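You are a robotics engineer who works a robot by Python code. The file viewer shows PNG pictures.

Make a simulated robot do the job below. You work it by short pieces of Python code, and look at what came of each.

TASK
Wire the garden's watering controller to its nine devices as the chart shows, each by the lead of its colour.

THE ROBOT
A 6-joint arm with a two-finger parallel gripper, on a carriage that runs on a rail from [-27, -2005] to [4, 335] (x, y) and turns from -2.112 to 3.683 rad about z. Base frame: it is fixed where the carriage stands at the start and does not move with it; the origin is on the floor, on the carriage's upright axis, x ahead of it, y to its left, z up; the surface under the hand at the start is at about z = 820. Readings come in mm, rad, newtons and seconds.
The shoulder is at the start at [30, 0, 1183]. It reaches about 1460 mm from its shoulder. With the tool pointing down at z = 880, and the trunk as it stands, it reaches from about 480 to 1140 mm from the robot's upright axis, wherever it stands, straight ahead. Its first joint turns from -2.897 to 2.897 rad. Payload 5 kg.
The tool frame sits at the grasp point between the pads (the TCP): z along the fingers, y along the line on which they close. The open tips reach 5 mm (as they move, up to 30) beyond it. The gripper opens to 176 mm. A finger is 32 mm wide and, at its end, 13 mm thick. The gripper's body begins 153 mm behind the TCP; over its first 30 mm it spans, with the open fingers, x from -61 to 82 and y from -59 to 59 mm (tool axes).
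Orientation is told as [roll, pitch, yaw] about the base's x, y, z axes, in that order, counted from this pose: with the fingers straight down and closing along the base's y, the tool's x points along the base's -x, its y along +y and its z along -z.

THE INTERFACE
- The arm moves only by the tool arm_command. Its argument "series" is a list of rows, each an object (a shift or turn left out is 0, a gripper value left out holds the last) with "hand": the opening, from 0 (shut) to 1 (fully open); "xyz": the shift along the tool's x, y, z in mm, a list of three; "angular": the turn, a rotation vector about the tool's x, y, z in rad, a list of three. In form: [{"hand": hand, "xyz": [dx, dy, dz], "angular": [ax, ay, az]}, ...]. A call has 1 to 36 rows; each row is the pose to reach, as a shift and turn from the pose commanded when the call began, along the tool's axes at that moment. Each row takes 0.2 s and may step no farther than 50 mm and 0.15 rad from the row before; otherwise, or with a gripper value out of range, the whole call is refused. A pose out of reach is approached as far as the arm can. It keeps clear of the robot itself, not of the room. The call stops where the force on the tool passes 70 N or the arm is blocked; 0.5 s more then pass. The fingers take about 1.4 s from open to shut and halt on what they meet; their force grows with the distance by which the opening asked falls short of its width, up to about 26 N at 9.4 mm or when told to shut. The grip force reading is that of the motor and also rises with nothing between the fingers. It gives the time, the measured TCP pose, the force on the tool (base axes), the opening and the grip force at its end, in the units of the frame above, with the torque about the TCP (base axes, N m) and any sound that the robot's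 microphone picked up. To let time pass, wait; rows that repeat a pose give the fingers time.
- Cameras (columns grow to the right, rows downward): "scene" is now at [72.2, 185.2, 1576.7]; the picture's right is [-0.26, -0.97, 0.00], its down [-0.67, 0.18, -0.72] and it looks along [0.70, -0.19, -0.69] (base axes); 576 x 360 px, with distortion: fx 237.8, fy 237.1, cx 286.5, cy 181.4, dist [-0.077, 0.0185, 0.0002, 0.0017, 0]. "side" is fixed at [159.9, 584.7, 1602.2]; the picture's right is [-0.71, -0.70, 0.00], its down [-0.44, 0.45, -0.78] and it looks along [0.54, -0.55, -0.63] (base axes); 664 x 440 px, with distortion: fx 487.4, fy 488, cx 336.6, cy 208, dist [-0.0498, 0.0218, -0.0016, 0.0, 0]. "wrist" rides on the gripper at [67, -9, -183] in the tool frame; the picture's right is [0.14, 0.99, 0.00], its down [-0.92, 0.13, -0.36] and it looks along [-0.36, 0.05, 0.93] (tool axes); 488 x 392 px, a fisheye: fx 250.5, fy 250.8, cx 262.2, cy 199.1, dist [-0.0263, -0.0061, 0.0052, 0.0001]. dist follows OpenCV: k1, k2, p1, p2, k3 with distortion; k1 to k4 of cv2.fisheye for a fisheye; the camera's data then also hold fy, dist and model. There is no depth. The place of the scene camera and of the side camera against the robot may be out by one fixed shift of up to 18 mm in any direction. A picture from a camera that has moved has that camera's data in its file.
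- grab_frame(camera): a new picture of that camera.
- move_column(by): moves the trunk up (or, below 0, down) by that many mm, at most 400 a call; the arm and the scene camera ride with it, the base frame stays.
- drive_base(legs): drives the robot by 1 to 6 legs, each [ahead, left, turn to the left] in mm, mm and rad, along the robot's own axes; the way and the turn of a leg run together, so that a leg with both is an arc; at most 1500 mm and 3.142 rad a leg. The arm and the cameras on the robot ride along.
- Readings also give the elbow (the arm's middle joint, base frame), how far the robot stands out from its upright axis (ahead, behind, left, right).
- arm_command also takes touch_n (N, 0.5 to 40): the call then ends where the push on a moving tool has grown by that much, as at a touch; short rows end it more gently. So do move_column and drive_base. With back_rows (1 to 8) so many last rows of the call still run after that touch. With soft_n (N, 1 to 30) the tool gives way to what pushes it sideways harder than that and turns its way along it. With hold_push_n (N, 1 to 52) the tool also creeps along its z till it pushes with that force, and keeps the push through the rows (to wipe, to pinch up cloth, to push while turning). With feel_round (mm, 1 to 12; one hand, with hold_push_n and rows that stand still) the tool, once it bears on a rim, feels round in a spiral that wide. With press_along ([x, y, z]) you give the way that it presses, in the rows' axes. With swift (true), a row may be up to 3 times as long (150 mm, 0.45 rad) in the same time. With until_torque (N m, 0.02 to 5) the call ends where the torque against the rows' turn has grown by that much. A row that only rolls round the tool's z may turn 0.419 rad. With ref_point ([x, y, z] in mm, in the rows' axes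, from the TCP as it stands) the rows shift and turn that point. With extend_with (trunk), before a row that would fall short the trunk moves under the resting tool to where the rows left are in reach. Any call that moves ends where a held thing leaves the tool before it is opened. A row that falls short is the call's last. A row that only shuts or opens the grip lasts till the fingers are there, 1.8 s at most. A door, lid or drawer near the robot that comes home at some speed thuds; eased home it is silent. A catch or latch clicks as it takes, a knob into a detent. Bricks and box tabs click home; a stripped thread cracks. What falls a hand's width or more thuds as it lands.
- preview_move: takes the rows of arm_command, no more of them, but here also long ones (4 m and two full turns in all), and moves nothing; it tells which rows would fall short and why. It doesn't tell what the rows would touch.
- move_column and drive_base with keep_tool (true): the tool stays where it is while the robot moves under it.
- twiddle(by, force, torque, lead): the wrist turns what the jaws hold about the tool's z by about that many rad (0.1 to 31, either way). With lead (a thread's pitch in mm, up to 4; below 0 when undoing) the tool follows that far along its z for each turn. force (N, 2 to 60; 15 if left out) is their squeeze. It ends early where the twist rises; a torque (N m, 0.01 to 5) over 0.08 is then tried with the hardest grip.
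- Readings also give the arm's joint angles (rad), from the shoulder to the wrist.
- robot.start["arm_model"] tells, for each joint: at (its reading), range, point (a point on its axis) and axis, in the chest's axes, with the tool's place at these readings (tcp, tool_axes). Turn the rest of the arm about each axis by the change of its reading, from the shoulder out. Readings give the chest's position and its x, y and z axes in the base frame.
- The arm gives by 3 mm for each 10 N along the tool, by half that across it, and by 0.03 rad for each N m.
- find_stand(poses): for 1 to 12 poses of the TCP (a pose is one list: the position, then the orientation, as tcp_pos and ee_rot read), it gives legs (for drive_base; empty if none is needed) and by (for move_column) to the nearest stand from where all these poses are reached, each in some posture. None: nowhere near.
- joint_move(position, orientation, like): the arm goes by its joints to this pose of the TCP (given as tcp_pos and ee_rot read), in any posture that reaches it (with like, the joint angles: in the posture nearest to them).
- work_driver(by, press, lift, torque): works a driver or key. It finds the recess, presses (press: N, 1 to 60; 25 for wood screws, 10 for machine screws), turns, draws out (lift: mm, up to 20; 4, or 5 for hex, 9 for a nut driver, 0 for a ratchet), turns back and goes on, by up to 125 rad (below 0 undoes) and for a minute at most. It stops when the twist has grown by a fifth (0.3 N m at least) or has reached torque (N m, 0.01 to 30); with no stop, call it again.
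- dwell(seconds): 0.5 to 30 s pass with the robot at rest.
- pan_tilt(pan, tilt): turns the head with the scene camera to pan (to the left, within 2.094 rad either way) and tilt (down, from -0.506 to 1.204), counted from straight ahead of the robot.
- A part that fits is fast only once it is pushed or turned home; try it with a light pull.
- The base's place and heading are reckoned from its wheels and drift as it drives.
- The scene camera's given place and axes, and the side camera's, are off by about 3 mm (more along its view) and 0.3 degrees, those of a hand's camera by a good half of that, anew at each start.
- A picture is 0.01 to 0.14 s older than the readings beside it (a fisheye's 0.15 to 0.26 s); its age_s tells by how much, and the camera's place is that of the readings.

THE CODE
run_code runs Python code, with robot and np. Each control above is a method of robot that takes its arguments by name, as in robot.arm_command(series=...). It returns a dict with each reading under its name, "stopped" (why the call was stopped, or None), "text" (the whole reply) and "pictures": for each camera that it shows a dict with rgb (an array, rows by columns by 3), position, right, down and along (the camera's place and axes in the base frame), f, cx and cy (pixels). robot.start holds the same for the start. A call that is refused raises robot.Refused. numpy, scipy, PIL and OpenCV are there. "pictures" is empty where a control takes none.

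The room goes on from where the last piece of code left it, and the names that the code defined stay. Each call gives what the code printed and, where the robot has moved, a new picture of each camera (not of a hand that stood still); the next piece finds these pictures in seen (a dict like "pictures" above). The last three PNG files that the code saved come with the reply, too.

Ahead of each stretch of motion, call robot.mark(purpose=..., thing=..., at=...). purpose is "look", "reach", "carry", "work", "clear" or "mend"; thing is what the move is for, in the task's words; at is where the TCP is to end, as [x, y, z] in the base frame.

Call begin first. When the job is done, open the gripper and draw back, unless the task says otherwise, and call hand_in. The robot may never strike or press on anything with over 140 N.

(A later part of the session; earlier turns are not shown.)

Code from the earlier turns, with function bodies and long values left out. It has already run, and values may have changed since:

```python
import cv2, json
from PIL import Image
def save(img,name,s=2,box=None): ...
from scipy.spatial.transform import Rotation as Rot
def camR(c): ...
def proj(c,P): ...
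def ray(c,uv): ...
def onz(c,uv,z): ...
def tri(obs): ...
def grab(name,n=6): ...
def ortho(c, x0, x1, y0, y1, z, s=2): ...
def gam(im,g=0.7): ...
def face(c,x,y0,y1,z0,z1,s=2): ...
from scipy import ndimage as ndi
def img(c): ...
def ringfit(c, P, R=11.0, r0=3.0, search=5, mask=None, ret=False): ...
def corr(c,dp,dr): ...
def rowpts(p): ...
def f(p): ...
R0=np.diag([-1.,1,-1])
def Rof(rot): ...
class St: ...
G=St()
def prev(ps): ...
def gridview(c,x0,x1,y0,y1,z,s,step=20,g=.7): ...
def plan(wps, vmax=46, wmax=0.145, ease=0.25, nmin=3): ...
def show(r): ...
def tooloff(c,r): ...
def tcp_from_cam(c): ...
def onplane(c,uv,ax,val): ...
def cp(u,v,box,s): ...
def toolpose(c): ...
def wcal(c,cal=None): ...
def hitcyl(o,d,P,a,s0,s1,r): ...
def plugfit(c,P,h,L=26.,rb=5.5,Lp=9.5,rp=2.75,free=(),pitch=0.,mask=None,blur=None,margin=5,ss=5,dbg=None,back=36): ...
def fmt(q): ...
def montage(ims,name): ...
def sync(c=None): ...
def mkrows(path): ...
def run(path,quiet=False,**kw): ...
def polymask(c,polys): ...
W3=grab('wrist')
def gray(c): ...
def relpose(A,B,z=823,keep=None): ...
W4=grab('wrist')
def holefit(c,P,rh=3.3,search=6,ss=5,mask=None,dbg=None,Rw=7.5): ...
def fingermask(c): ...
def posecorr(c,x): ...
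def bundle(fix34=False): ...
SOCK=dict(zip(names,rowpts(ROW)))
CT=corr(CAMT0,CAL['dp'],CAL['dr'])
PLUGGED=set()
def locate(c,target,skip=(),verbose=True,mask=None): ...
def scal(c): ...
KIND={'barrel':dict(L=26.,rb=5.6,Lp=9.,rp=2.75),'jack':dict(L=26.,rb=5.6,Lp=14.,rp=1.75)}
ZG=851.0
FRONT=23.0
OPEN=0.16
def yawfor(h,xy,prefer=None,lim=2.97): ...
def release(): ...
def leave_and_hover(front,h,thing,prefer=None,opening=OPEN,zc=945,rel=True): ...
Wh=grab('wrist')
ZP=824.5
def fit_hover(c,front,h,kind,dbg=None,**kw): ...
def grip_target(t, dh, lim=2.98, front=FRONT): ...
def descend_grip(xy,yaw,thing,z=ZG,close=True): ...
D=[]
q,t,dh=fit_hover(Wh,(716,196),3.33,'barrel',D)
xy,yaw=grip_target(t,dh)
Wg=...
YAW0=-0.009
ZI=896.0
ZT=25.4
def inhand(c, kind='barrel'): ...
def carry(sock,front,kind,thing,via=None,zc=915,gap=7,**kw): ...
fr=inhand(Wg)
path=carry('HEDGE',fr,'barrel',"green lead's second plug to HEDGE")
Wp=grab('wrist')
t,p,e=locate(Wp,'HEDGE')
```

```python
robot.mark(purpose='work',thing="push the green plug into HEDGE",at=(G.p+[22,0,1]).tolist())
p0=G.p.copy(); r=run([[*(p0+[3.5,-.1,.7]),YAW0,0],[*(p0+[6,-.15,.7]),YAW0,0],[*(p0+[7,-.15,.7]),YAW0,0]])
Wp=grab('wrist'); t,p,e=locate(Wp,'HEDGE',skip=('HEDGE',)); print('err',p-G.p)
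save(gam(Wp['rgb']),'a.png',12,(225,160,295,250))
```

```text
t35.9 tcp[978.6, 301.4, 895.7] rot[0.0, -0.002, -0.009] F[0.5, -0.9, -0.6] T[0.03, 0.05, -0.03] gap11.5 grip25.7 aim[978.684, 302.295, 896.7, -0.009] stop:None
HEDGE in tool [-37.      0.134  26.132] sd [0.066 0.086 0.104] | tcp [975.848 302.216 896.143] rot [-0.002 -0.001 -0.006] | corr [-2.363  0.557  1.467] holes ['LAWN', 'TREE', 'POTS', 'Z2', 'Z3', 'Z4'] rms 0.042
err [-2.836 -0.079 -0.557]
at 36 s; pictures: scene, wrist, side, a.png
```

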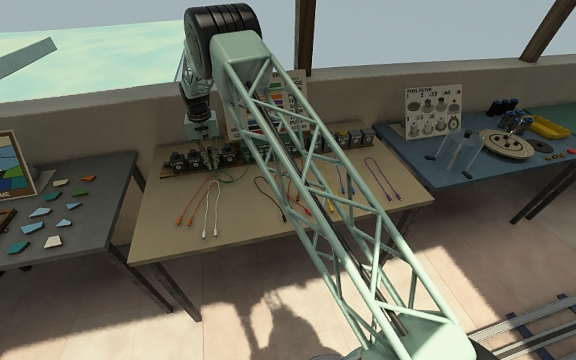

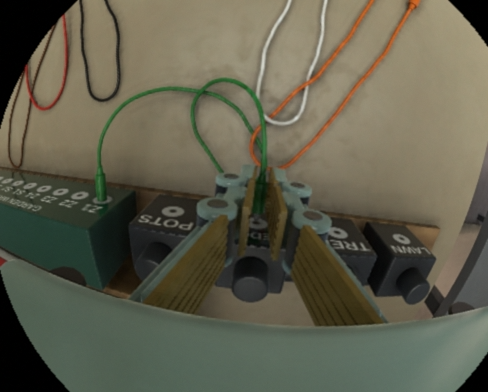

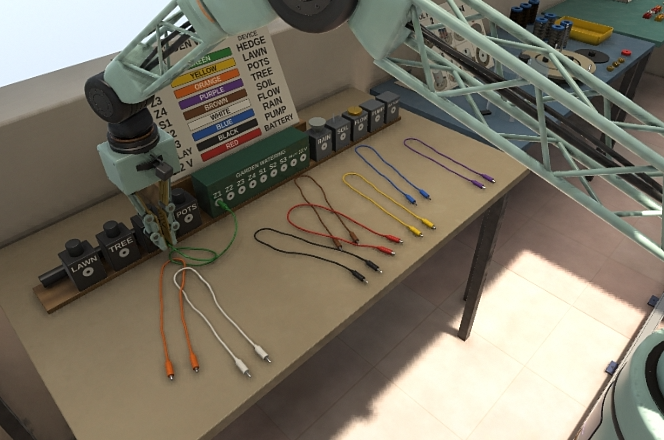

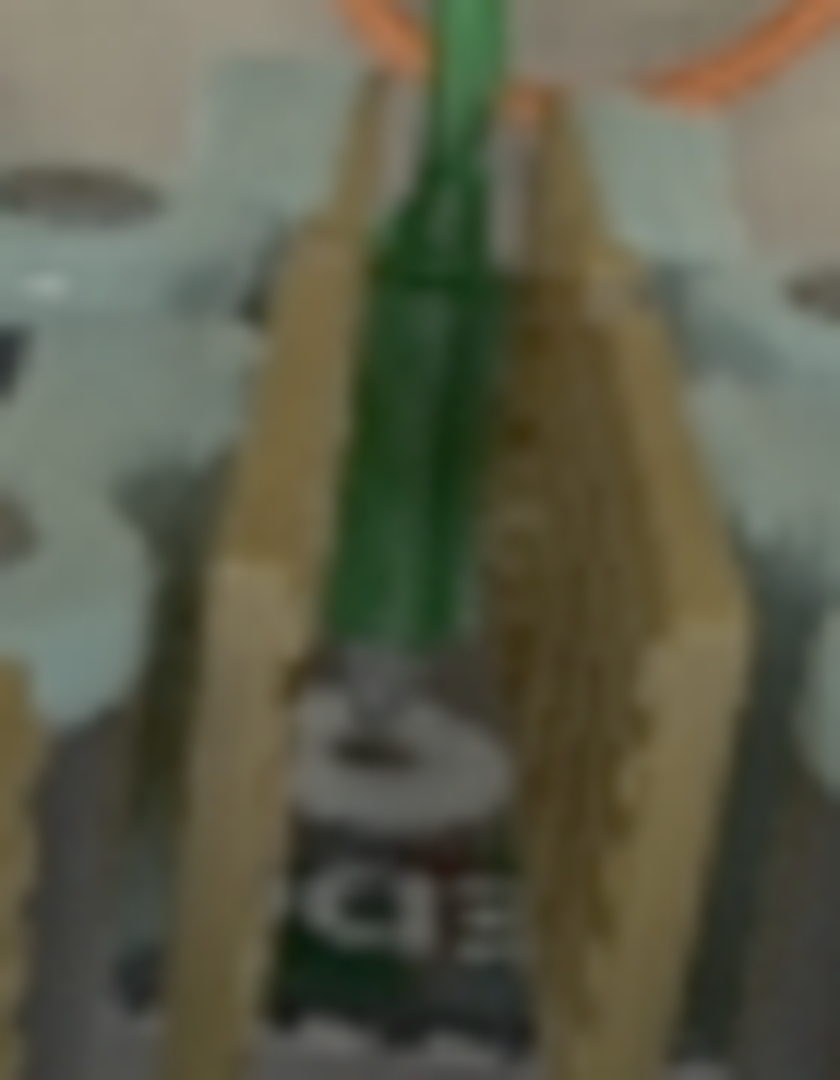

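```python
def push(sock,t,front,z=ZI,over=4.0,pull=1.2,dy=None,touch=24,thing=None):
    n=np.array([np.cos(YAW0),np.sin(YAW0),0]); l=np.array([-n[1],n[0],0]); D=-t[0]+front
    dy=t[1] if dy is None else dy
    p0=G.p.copy(); base=p0+dy*l; base[2]=z
    k=max(2,int(np.ceil((D+over)/2.4))); ds=list(np.linspace(0,D+over,k+1)[1:])+[D+over,D+.8,D-pull,D-pull,D-pull]
    robot.mark(purpose='work',thing=thing or f'press the plug home in {sock} and try it with a light pull',at=(base+D*n).tolist())
    r=run([[*(base+d*n),YAW0,0] for d in ds],touch_n=touch)
    c=grab('wrist'); t2,p,e=locate(c,sock,skip=(sock,)); f2=inhand(c); print('front edge',round(f2,1),'hole plane',round(t2[0],1))
    return r,c,t2
r,Wq,t2=push('HEDGE',t,-24.8)
save(gam(Wq['rgb']),'a.png',10,(225,160,295,250))
```

```text
t38.4 tcp[989.2, 301.9, 895.8] rot[-0.001, 0.001, -0.009] F[-2.9, 1.4, 1.0] T[0.0, 0.02, -0.01] gap11.5 grip25.4 aim[989.684, 302.33, 896.0, -0.009] stop:None
   ['mean force: [-3.26, 1.7, 1.67]', 'heard: snap']
HEDGE in tool [-25.157   0.034  25.974] sd [0.062 0.084 0.101] | tcp [987.79  302.237 896.096] rot [-0.002  0.002 -0.006] | corr [-1.477 -0.576 -0.746] holes ['LAWN', 'TREE', 'POTS', 'Z2', 'Z3', 'Z4'] rms 0.028
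front edge -28.2 hole plane -25.2
at 38 s; pictures: scene, wrist, side, a.png
```

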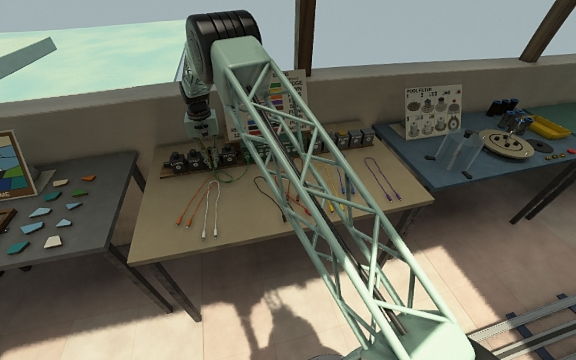

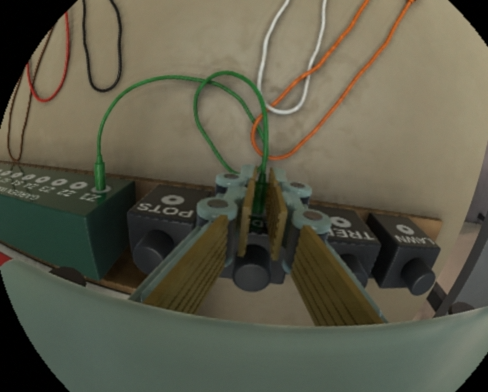

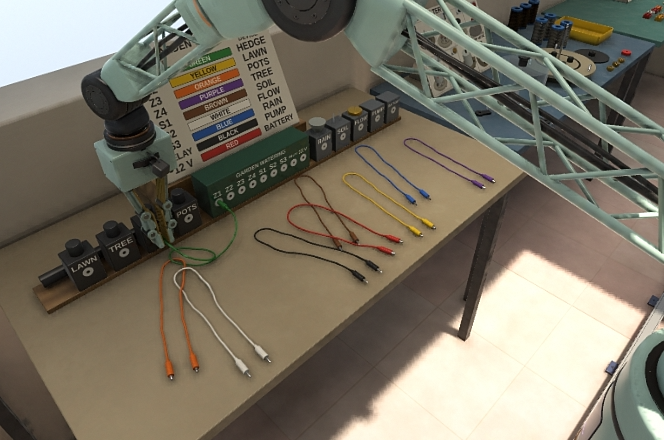

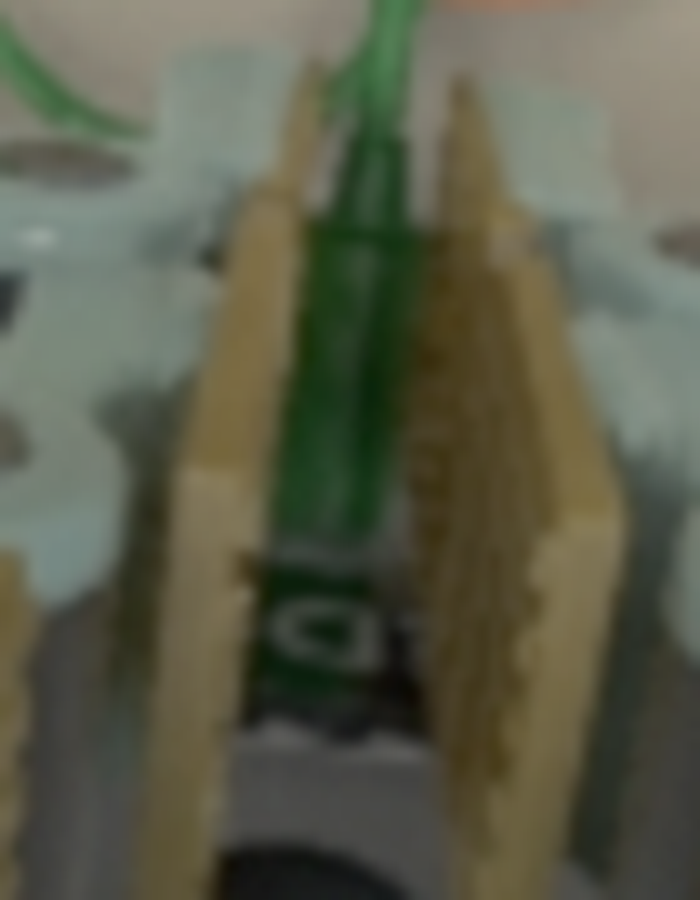

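```python
p0=G.p.copy()
r=run([[*(p0+[d,0,0]),YAW0,0] for d in (-2.2,-2.2,-2.2)])
c=grab('wrist'); locate(c,'HEDGE',skip=('HEDGE',)); PLUGGED.add('HEDGE')
Sn=grab('side')
def sidefit(S,x,y,h,kind,dbg=None):
    q=plugfit(scal(S),[x,y,823.5],np.radians(h),**KIND[kind],ss=4,dbg=dbg); print('side fit',round(q['x'],1),round(q['y'],1),round(np.degrees(q['h']),1),'rel',round(q['rel'],2)); return (q['x'],q['y']),q['h']
oL=sidefit(Sn,715,460,160,'barrel'); oR=sidefit(Sn,696,419,160,'barrel')
Image.fromarray(gridview(scal(Sn),580,1020,100,520,823.5,2.5,40)).save('a.png')
```

```text
t39.1 tcp[989.0, 302.0, 895.7] rot[-0.002, -0.002, -0.009] F[2.8, 0.3, -0.5] T[-0.01, -0.05, -0.02] gap11.5 grip25.5 aim[987.484, 302.33, 896.0, -0.009] stop:None
   ['mean force: [2.41, -0.19, -0.19]']
HEDGE in tool [-25.207   0.043  26.013] sd [0.062 0.08  0.102] | tcp [987.609 302.267 896.008] rot [-0.002 -0.003 -0.007] | corr [-1.663 -0.654  0.338] holes ['LAWN', 'TREE', 'POTS', 'Z2', 'Z3', 'Z4', 'S2'] rms 0.049
side fit 714.4 460.3 158.8 rel 0.32
side fit 695.6 420.0 159.9 rel 0.29
at 39 s; pictures: scene, wrist, side, a.png
```

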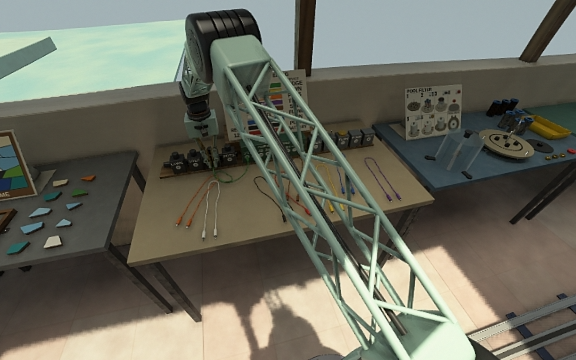

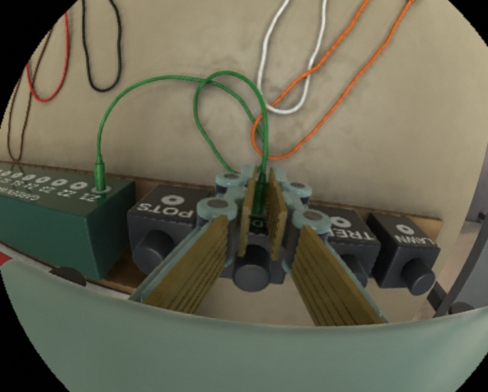

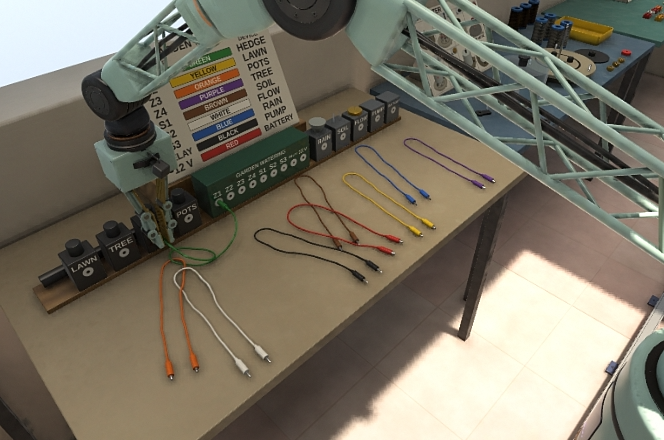

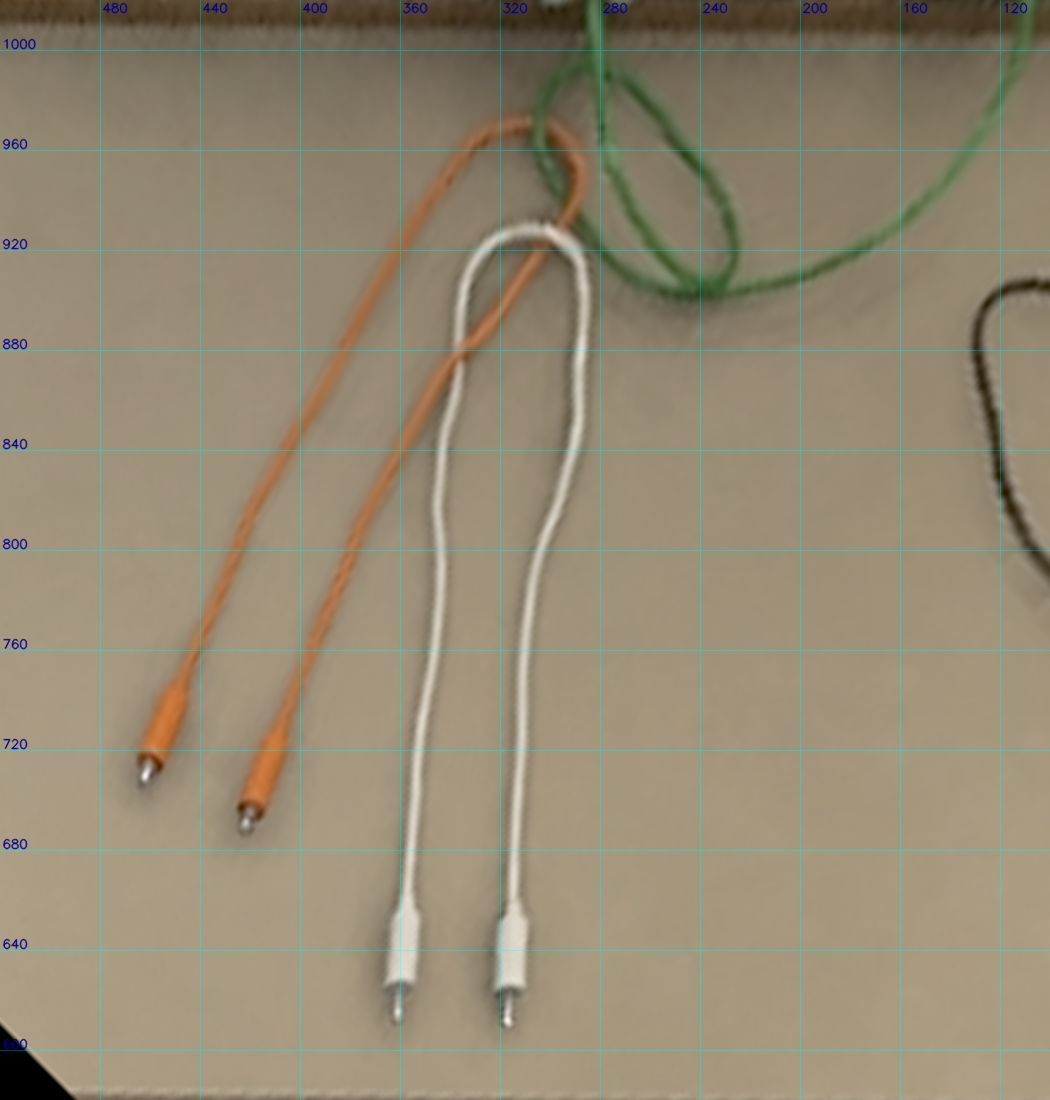

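```python
def pick(front,h,kind,thing,prefer=None,opening=OPEN,z=851.8,auto=True,rel=True,zc=945,fr=FRONT):
    r=leave_and_hover(front,h,thing,prefer,opening,rel=rel,zc=zc)
    G.Wh=grab('wrist'); D=[]; q,t,dh=fit_hover(G.Wh,front,h,kind,D); xy,yaw=grip_target(t,dh,front=fr); G.tgt=(xy,yaw); G.q=q
    print('shift',xy-G.p[:2],'turn',round(yaw-G.yaw,3),'left over',round(G.yaw+dh-yaw,3))
    D.append(cv2.resize(gam(G.Wh['rgb'][130:260,200:330]),None,fx=5,fy=5,interpolation=cv2.INTER_CUBIC))
    if auto and q['rel']<.36 and np.hypot(*(xy-G.p[:2]))<8 and abs(dh)<.3:
        r=descend_grip(xy,yaw,thing,z=z); G.Wg=grab('wrist'); G.fr=inhand(G.Wg); print('front edge in hand',round(G.fr,1),'z cam',toolpose(G.Wg)[0][2])
        D.append(cv2.resize(gam(G.Wg['rgb'][155:235,235:285]),None,fx=8,fy=8,interpolation=cv2.INTER_CUBIC))
    else: print('NOT GRIPPED')
    montage(D,'a.png'); return r
r=pick((697,419),oR[1],'barrel',"orange lead's first plug",prefer=1)
```

```text
t45.4 tcp[718.7, 409.3, 883.3] rot[0.005, -0.001, 2.795] F[0.5, 0.3, 0.0] T[0.07, 0.07, -0.04] gap26.8 grip0.0 aim[718.599, 411.096, 884.0, 2.791] stop:None
rows 22 yaw 2.791 plug heading 2.791 q7 -2.257
front 697.4 418.9 h 2.801 rel 0.34 in tool [-22.953  -2.163  58.935] dh 0.007 tcp(cam) [718.402 409.277 883.392]
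shift [0.84  2.161] turn 0.007 left over 0.0
t47.2 tcp[720.5, 412.1, 849.1] rot[0.002, 0.0, 2.797] F[1.1, 0.7, 0.8] T[0.0, -0.04, -0.02] gap11.6 grip25.8 aim[719.439, 413.257, 851.8, 2.798] stop:None
front edge in hand -24.3 z cam 849.0745175699328
at 47 s; pictures: scene, wrist, side, a.png
```

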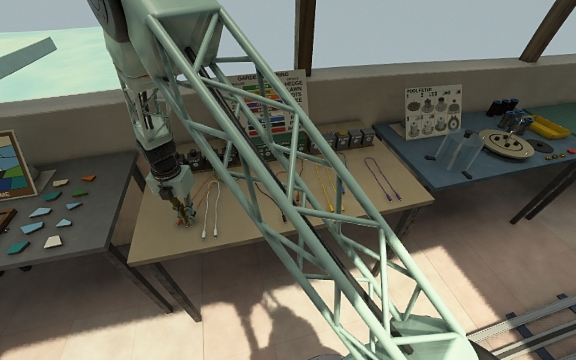

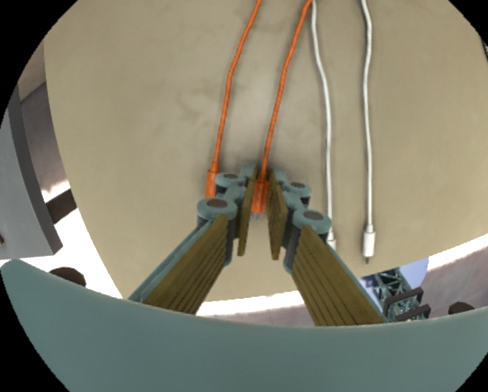

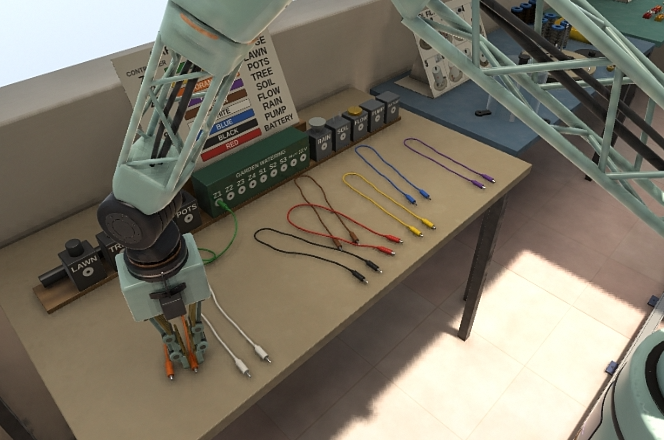

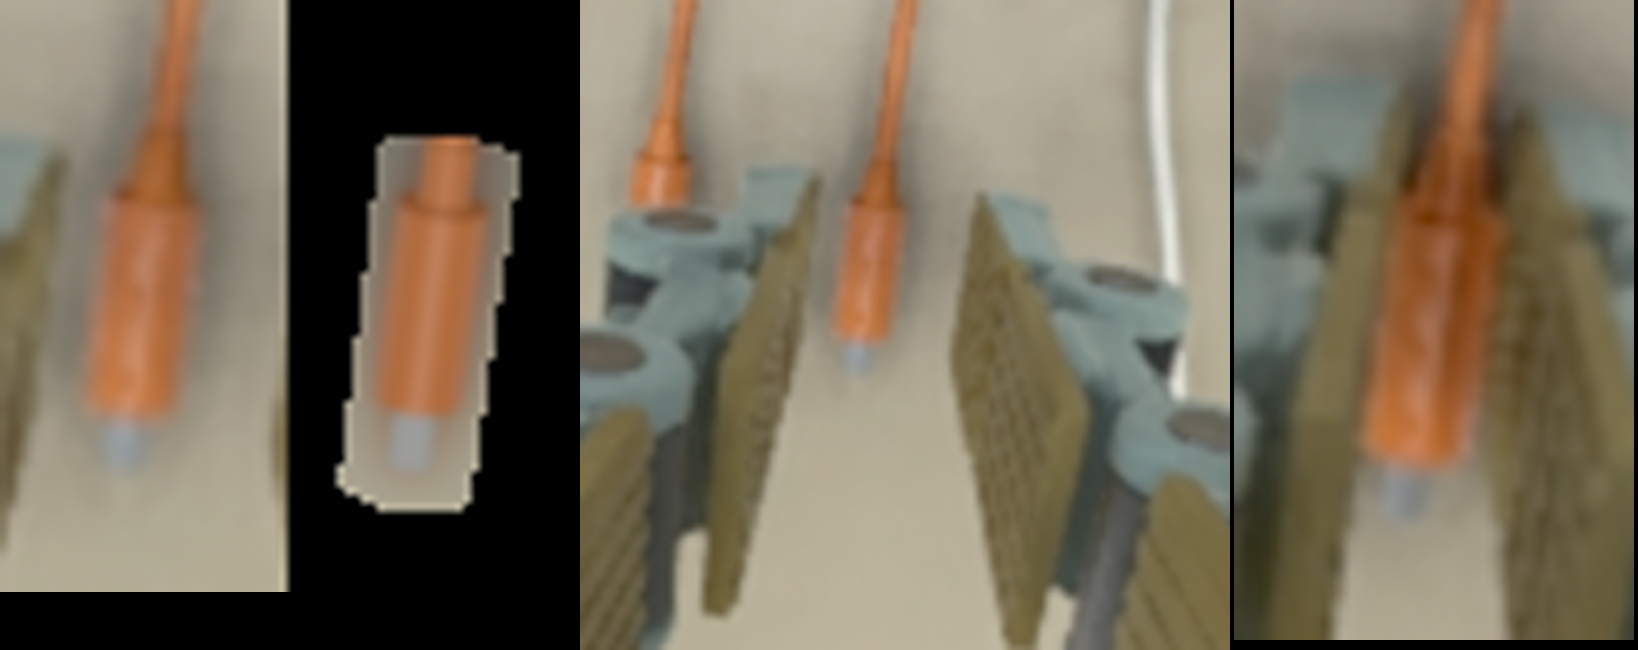

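```python
def carry(sock,front,kind,thing,via,gap=4.0,go=True,lift=32,zpre=7,**kw):
    S=SOCK[sock]; d=-front+KIND[kind]['Lp']+gap; n=np.array([np.cos(YAW0),np.sin(YAW0)]); E=S[:2]-d*n
    p=G.p.copy(); y0=G.yaw; pre=E-14*n; v0=np.array(via[0][1],float); l=np.array(via[-1][1],float)
    w=[[*(p[:2]+.04*(v0-p[:2])),p[2]+lift,y0+.04*(YAW0-y0),0]]+[[*xy,z,y0+k*(YAW0-y0),0] for k,xy,z in via]
    w+=[[*(pre-32*n+.12*(l-pre)*[0,1]),ZI+zpre,y0+max(.94,via[-1][0]+.01)*(YAW0-y0) if via[-1][0]<.99 else YAW0,0],[*pre,ZI,YAW0,0]]
    path=np.vstack([plan(w),[[*(E-k*n),ZI,YAW0,0] for k in(8.5,4.2,1.4,0)]])
    if not go: return path
    robot.mark(purpose='carry',thing=thing,at=[*E,ZI])
    r=run(path,**kw); print('rows',len(path))
    G.Wp=grab('wrist'); G.t,p,e=locate(G.Wp,sock,skip=(sock,)); print('front',round(inhand(G.Wp),1),'err',p-G.p)
    save(gam(G.Wp['rgb']),'a.png',9,(215,150,305,250)); return r
r=carry('Z3',-24.3,'barrel',"orange lead's first plug to Z3",[(.45,(790,310),940),(.78,(865,140),930)])
```

```text
t52.8 tcp[974.6, 69.0, 895.7] rot[-0.004, 0.002, -0.008] F[-0.4, 0.2, -0.5] T[0.05, 0.02, 0.01] gap11.8 grip25.2 aim[972.939, 70.425, 896.0, -0.009] stop:None
rows 26
Z3 in tool [-38.037  -0.477  24.978] sd [0.071 0.072 0.107] | tcp [972.234  70.9   895.079] rot [-0.004  0.001 -0.006] | corr [-1.769  0.535 -0.227] holes ['POTS', 'S1', 'S2', 'S3', 'RELAY', '12V', 'RAIN', 'SOIL'] rms 0.063
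front -24.3 err [-0.705  0.475 -0.921]
at 53 s; pictures: scene, wrist, side, a.png
```

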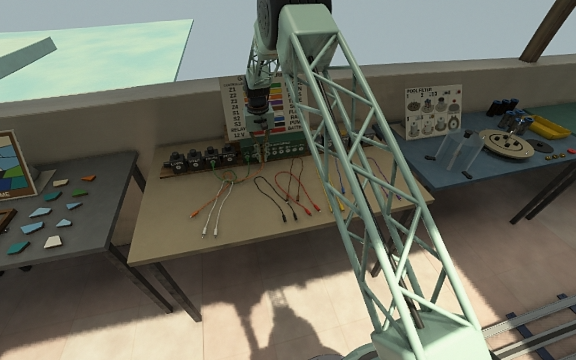

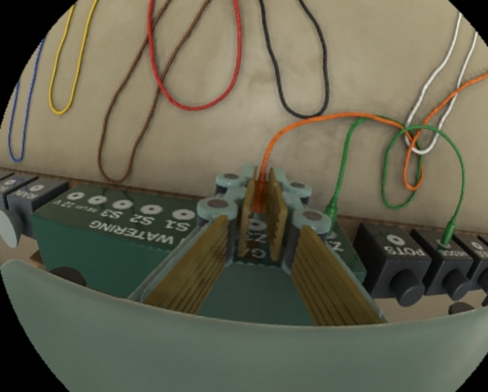

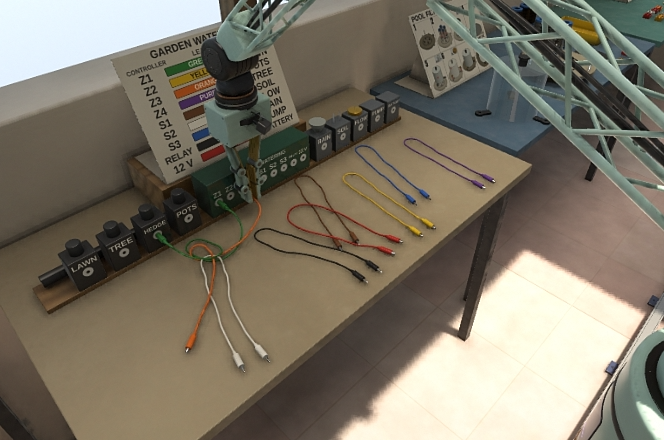

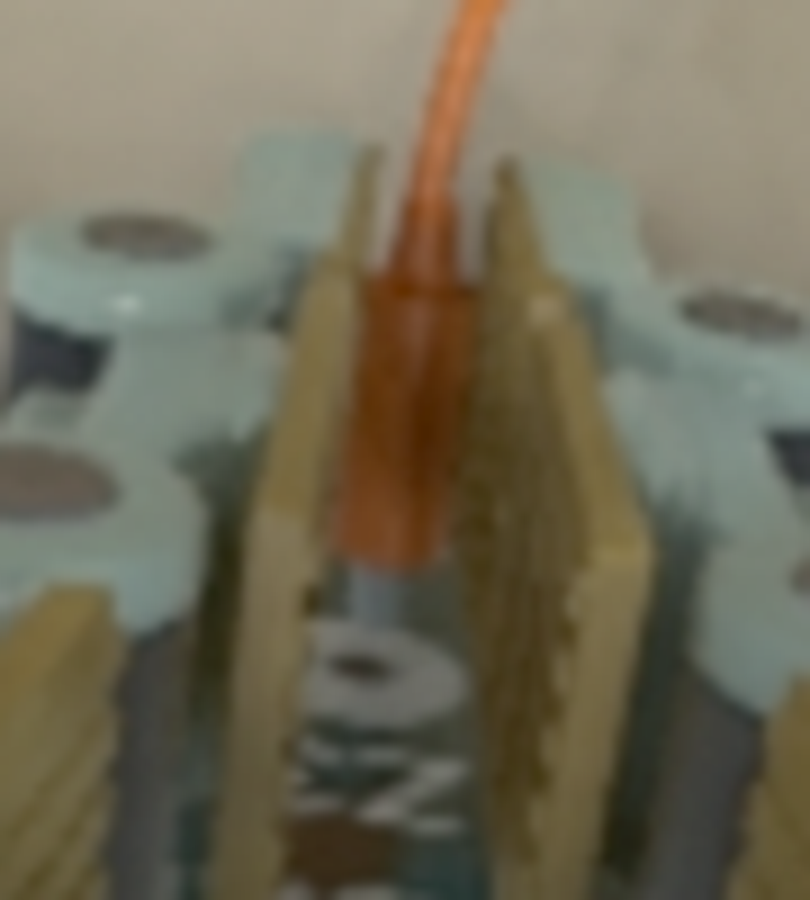

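```python
r,Wq,t2=push('Z3',G.t,-24.3,z=896.2,pull=2.8)
Sn=grab('side')
Image.fromarray(gridview(scal(Sn),580,1020,20,520,823.5,2.5,40)).save('a.png')
save(gam(Wq['rgb']),'b.png',7,(290,20,488,260))
```

```text
t55.5 tcp[985.7, 70.3, 895.1] rot[-0.002, -0.003, -0.008] F[7.8, 0.3, -0.9] T[0.03, -0.16, 0.02] gap11.5 grip25.2 aim[983.87, 69.85, 896.2, -0.009] stop:None
   ['mean force: [7.89, 0.13, -1.72]', 'heard: snap']
Z3 in tool [-24.585   0.013  25.385] sd [0.065 0.069 0.106] | tcp [985.555  70.361 895.349] rot [-0.005 -0.004 -0.006] | corr [-0.128  0.352  0.02 ] holes ['POTS', 'S1', 'S2', 'S3', 'RELAY', '12V', 'RAIN', 'SOIL'] rms 0.03
front edge -27.9 hole plane -24.6
at 56 s; pictures: scene, wrist, side, a.png, b.png
```

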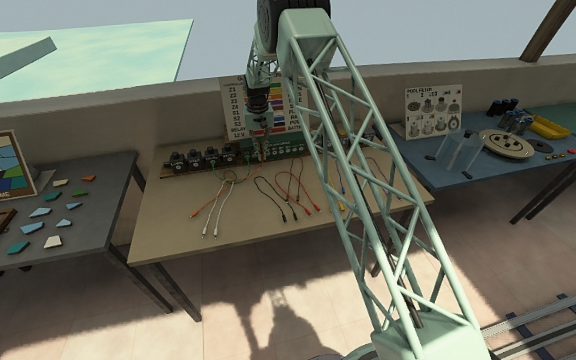

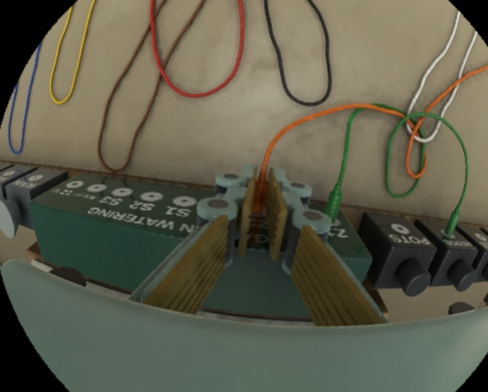

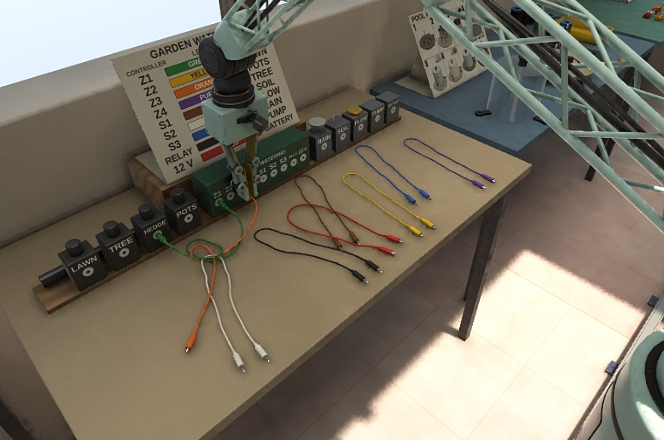

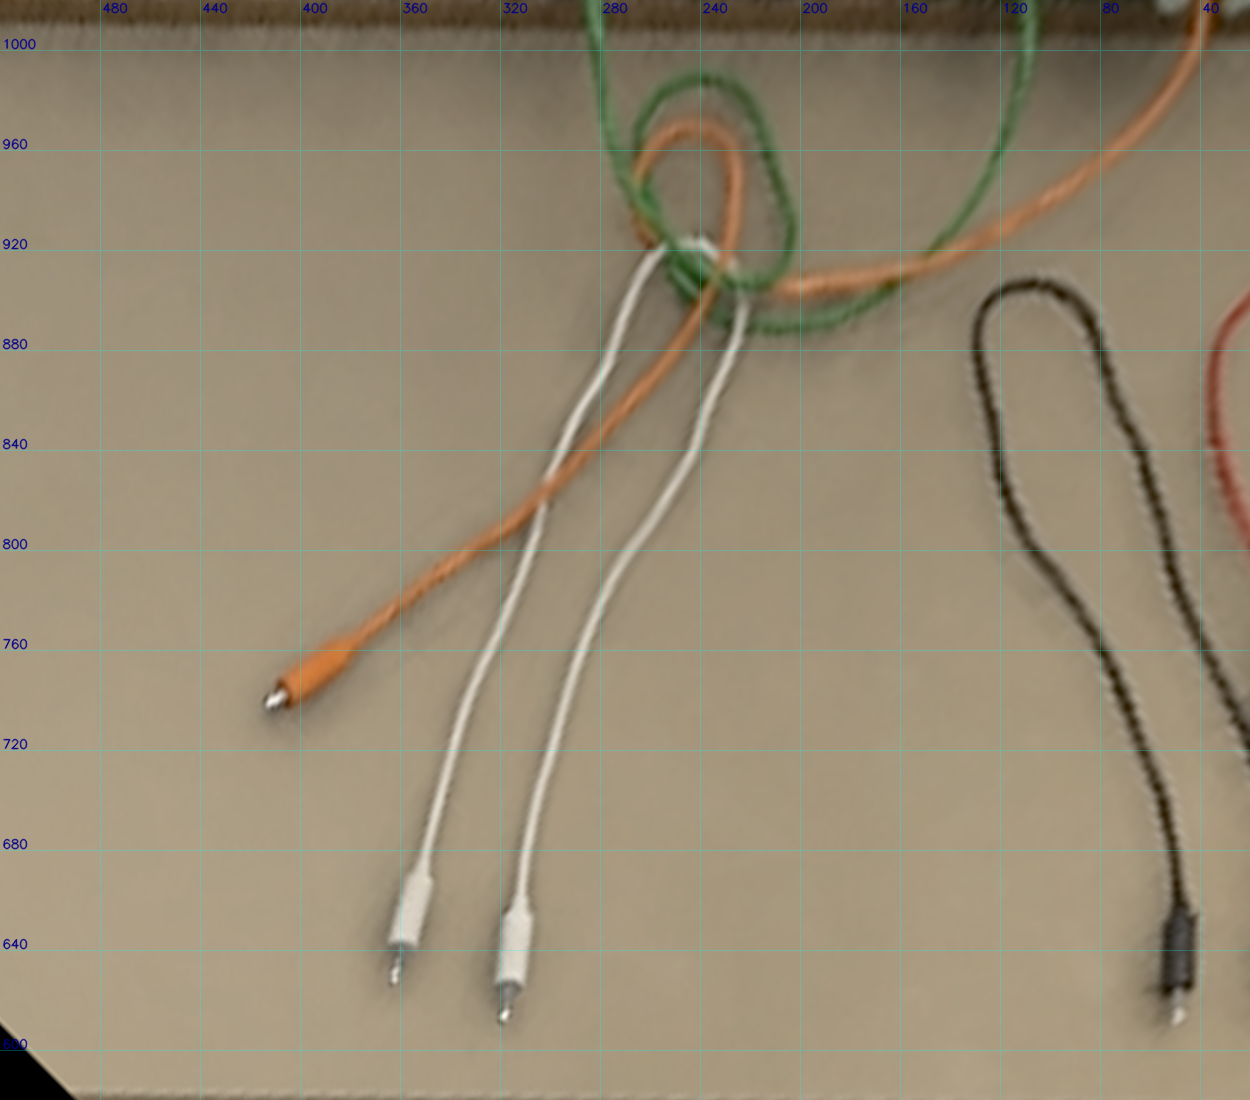

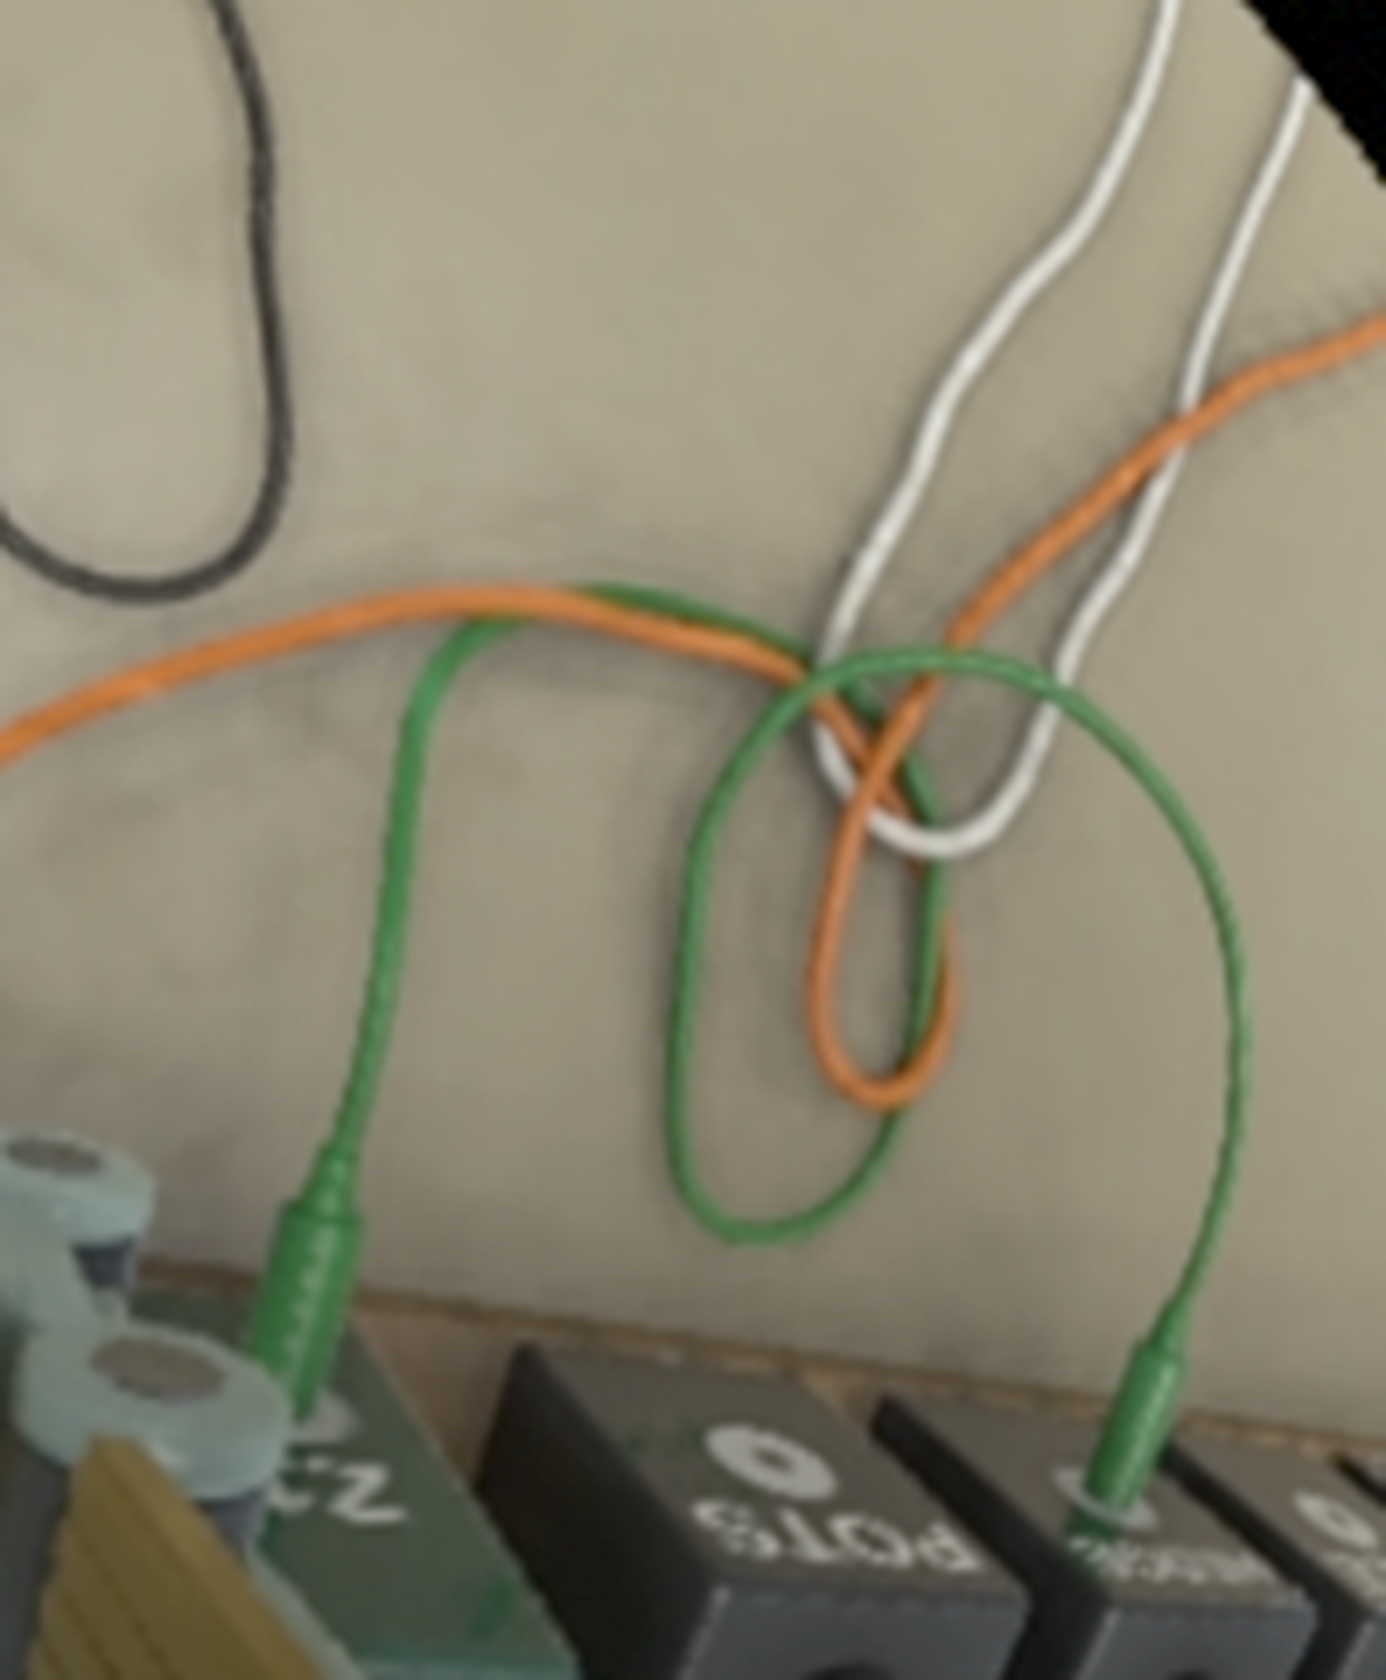

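```python
PLUGGED.add('Z3')
f,h=sidefit(Sn,743,405,125,'barrel')
r=pick((f[0]+1.5,f[1]-1),h,'barrel',"orange lead's second plug",prefer=1,zc=955)
```

```text
side fit 741.9 406.9 125.6 rel 0.32
t61.5 tcp[754.3, 385.7, 884.8] rot[0.003, 0.004, 2.188] F[0.1, 0.2, 0.4] T[0.0, -0.01, -0.01] gap26.8 grip0.2 aim[756.78, 387.156, 884.0, 2.191] stop:None
rows 18 yaw 2.191 plug heading 2.191 q7 -1.693
front 742.2 405.5 h 2.195 rel 0.32 in tool [-24.054  -3.102  59.859] dh 0.005 tcp(cam) [753.473 384.459 884.504]
shift [2.004 2.728] turn 0.005 left over 0.0
t63.2 tcp[757.6, 387.9, 851.2] rot[0.001, 0.003, 2.198] F[-0.4, 0.7, 0.6] T[0.01, -0.02, -0.01] gap12.0 grip26.0 aim[758.784, 389.884, 851.8, 2.196] stop:None
front edge in hand -22.2 z cam 850.7876863045708
at 63 s; pictures: scene, wrist, side, a.png
```

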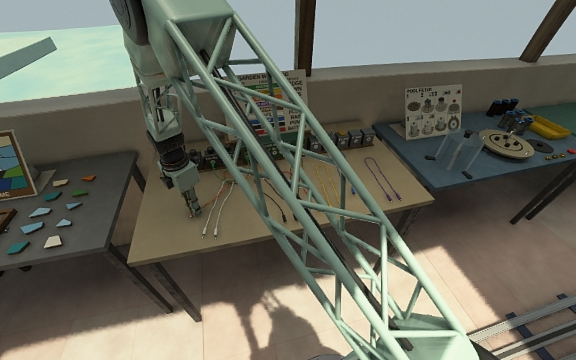

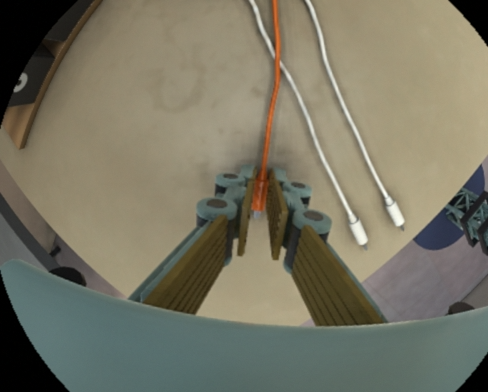

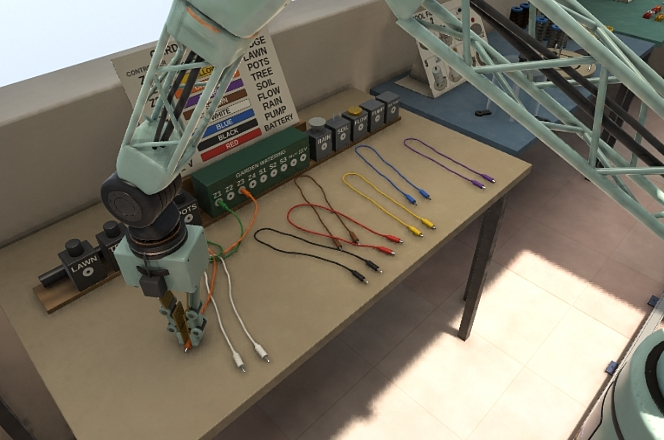

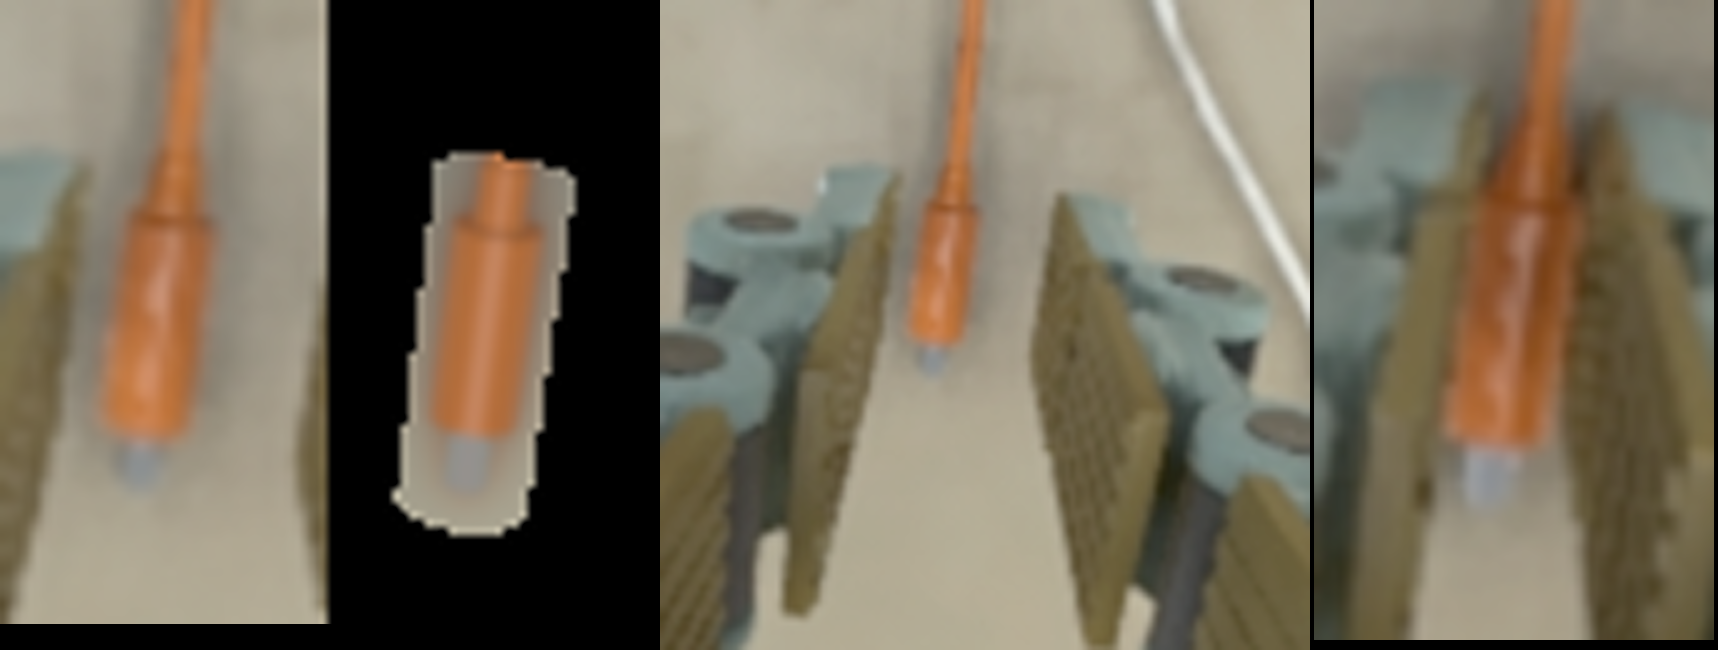

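```python
r=carry('POTS',-22.2,'barrel',"orange lead's second plug to POTS",[(.5,(815,330),945),(.8,(880,255),945)],zpre=30)
Sn=grab('side'); save(gam(Sn['rgb']),'b.png',7,(120,170,300,320))
```

```text
t68.1 tcp[977.4, 221.1, 894.6] rot[-0.003, -0.004, -0.005] F[0.4, -0.2, 0.6] T[-0.02, -0.04, -0.03] gap12.0 grip25.1 aim[976.771, 222.397, 896.0, -0.009] stop:None
rows 22
POTS in tool [-35.831  -0.02   24.831] sd [0.057 0.11  0.08 ] | tcp [975.999 222.343 894.685] rot [-0.005 -0.006 -0.003] | corr [-0.998  0.61   0.228] holes ['LAWN', 'TREE', 'Z2', 'Z4', 'S1', 'S2', 'S3', '12V'] rms 0.063
front -28.9 err [-0.772 -0.054 -1.315]
at 68 s; pictures: scene, wrist, side, a.png, b.png
```

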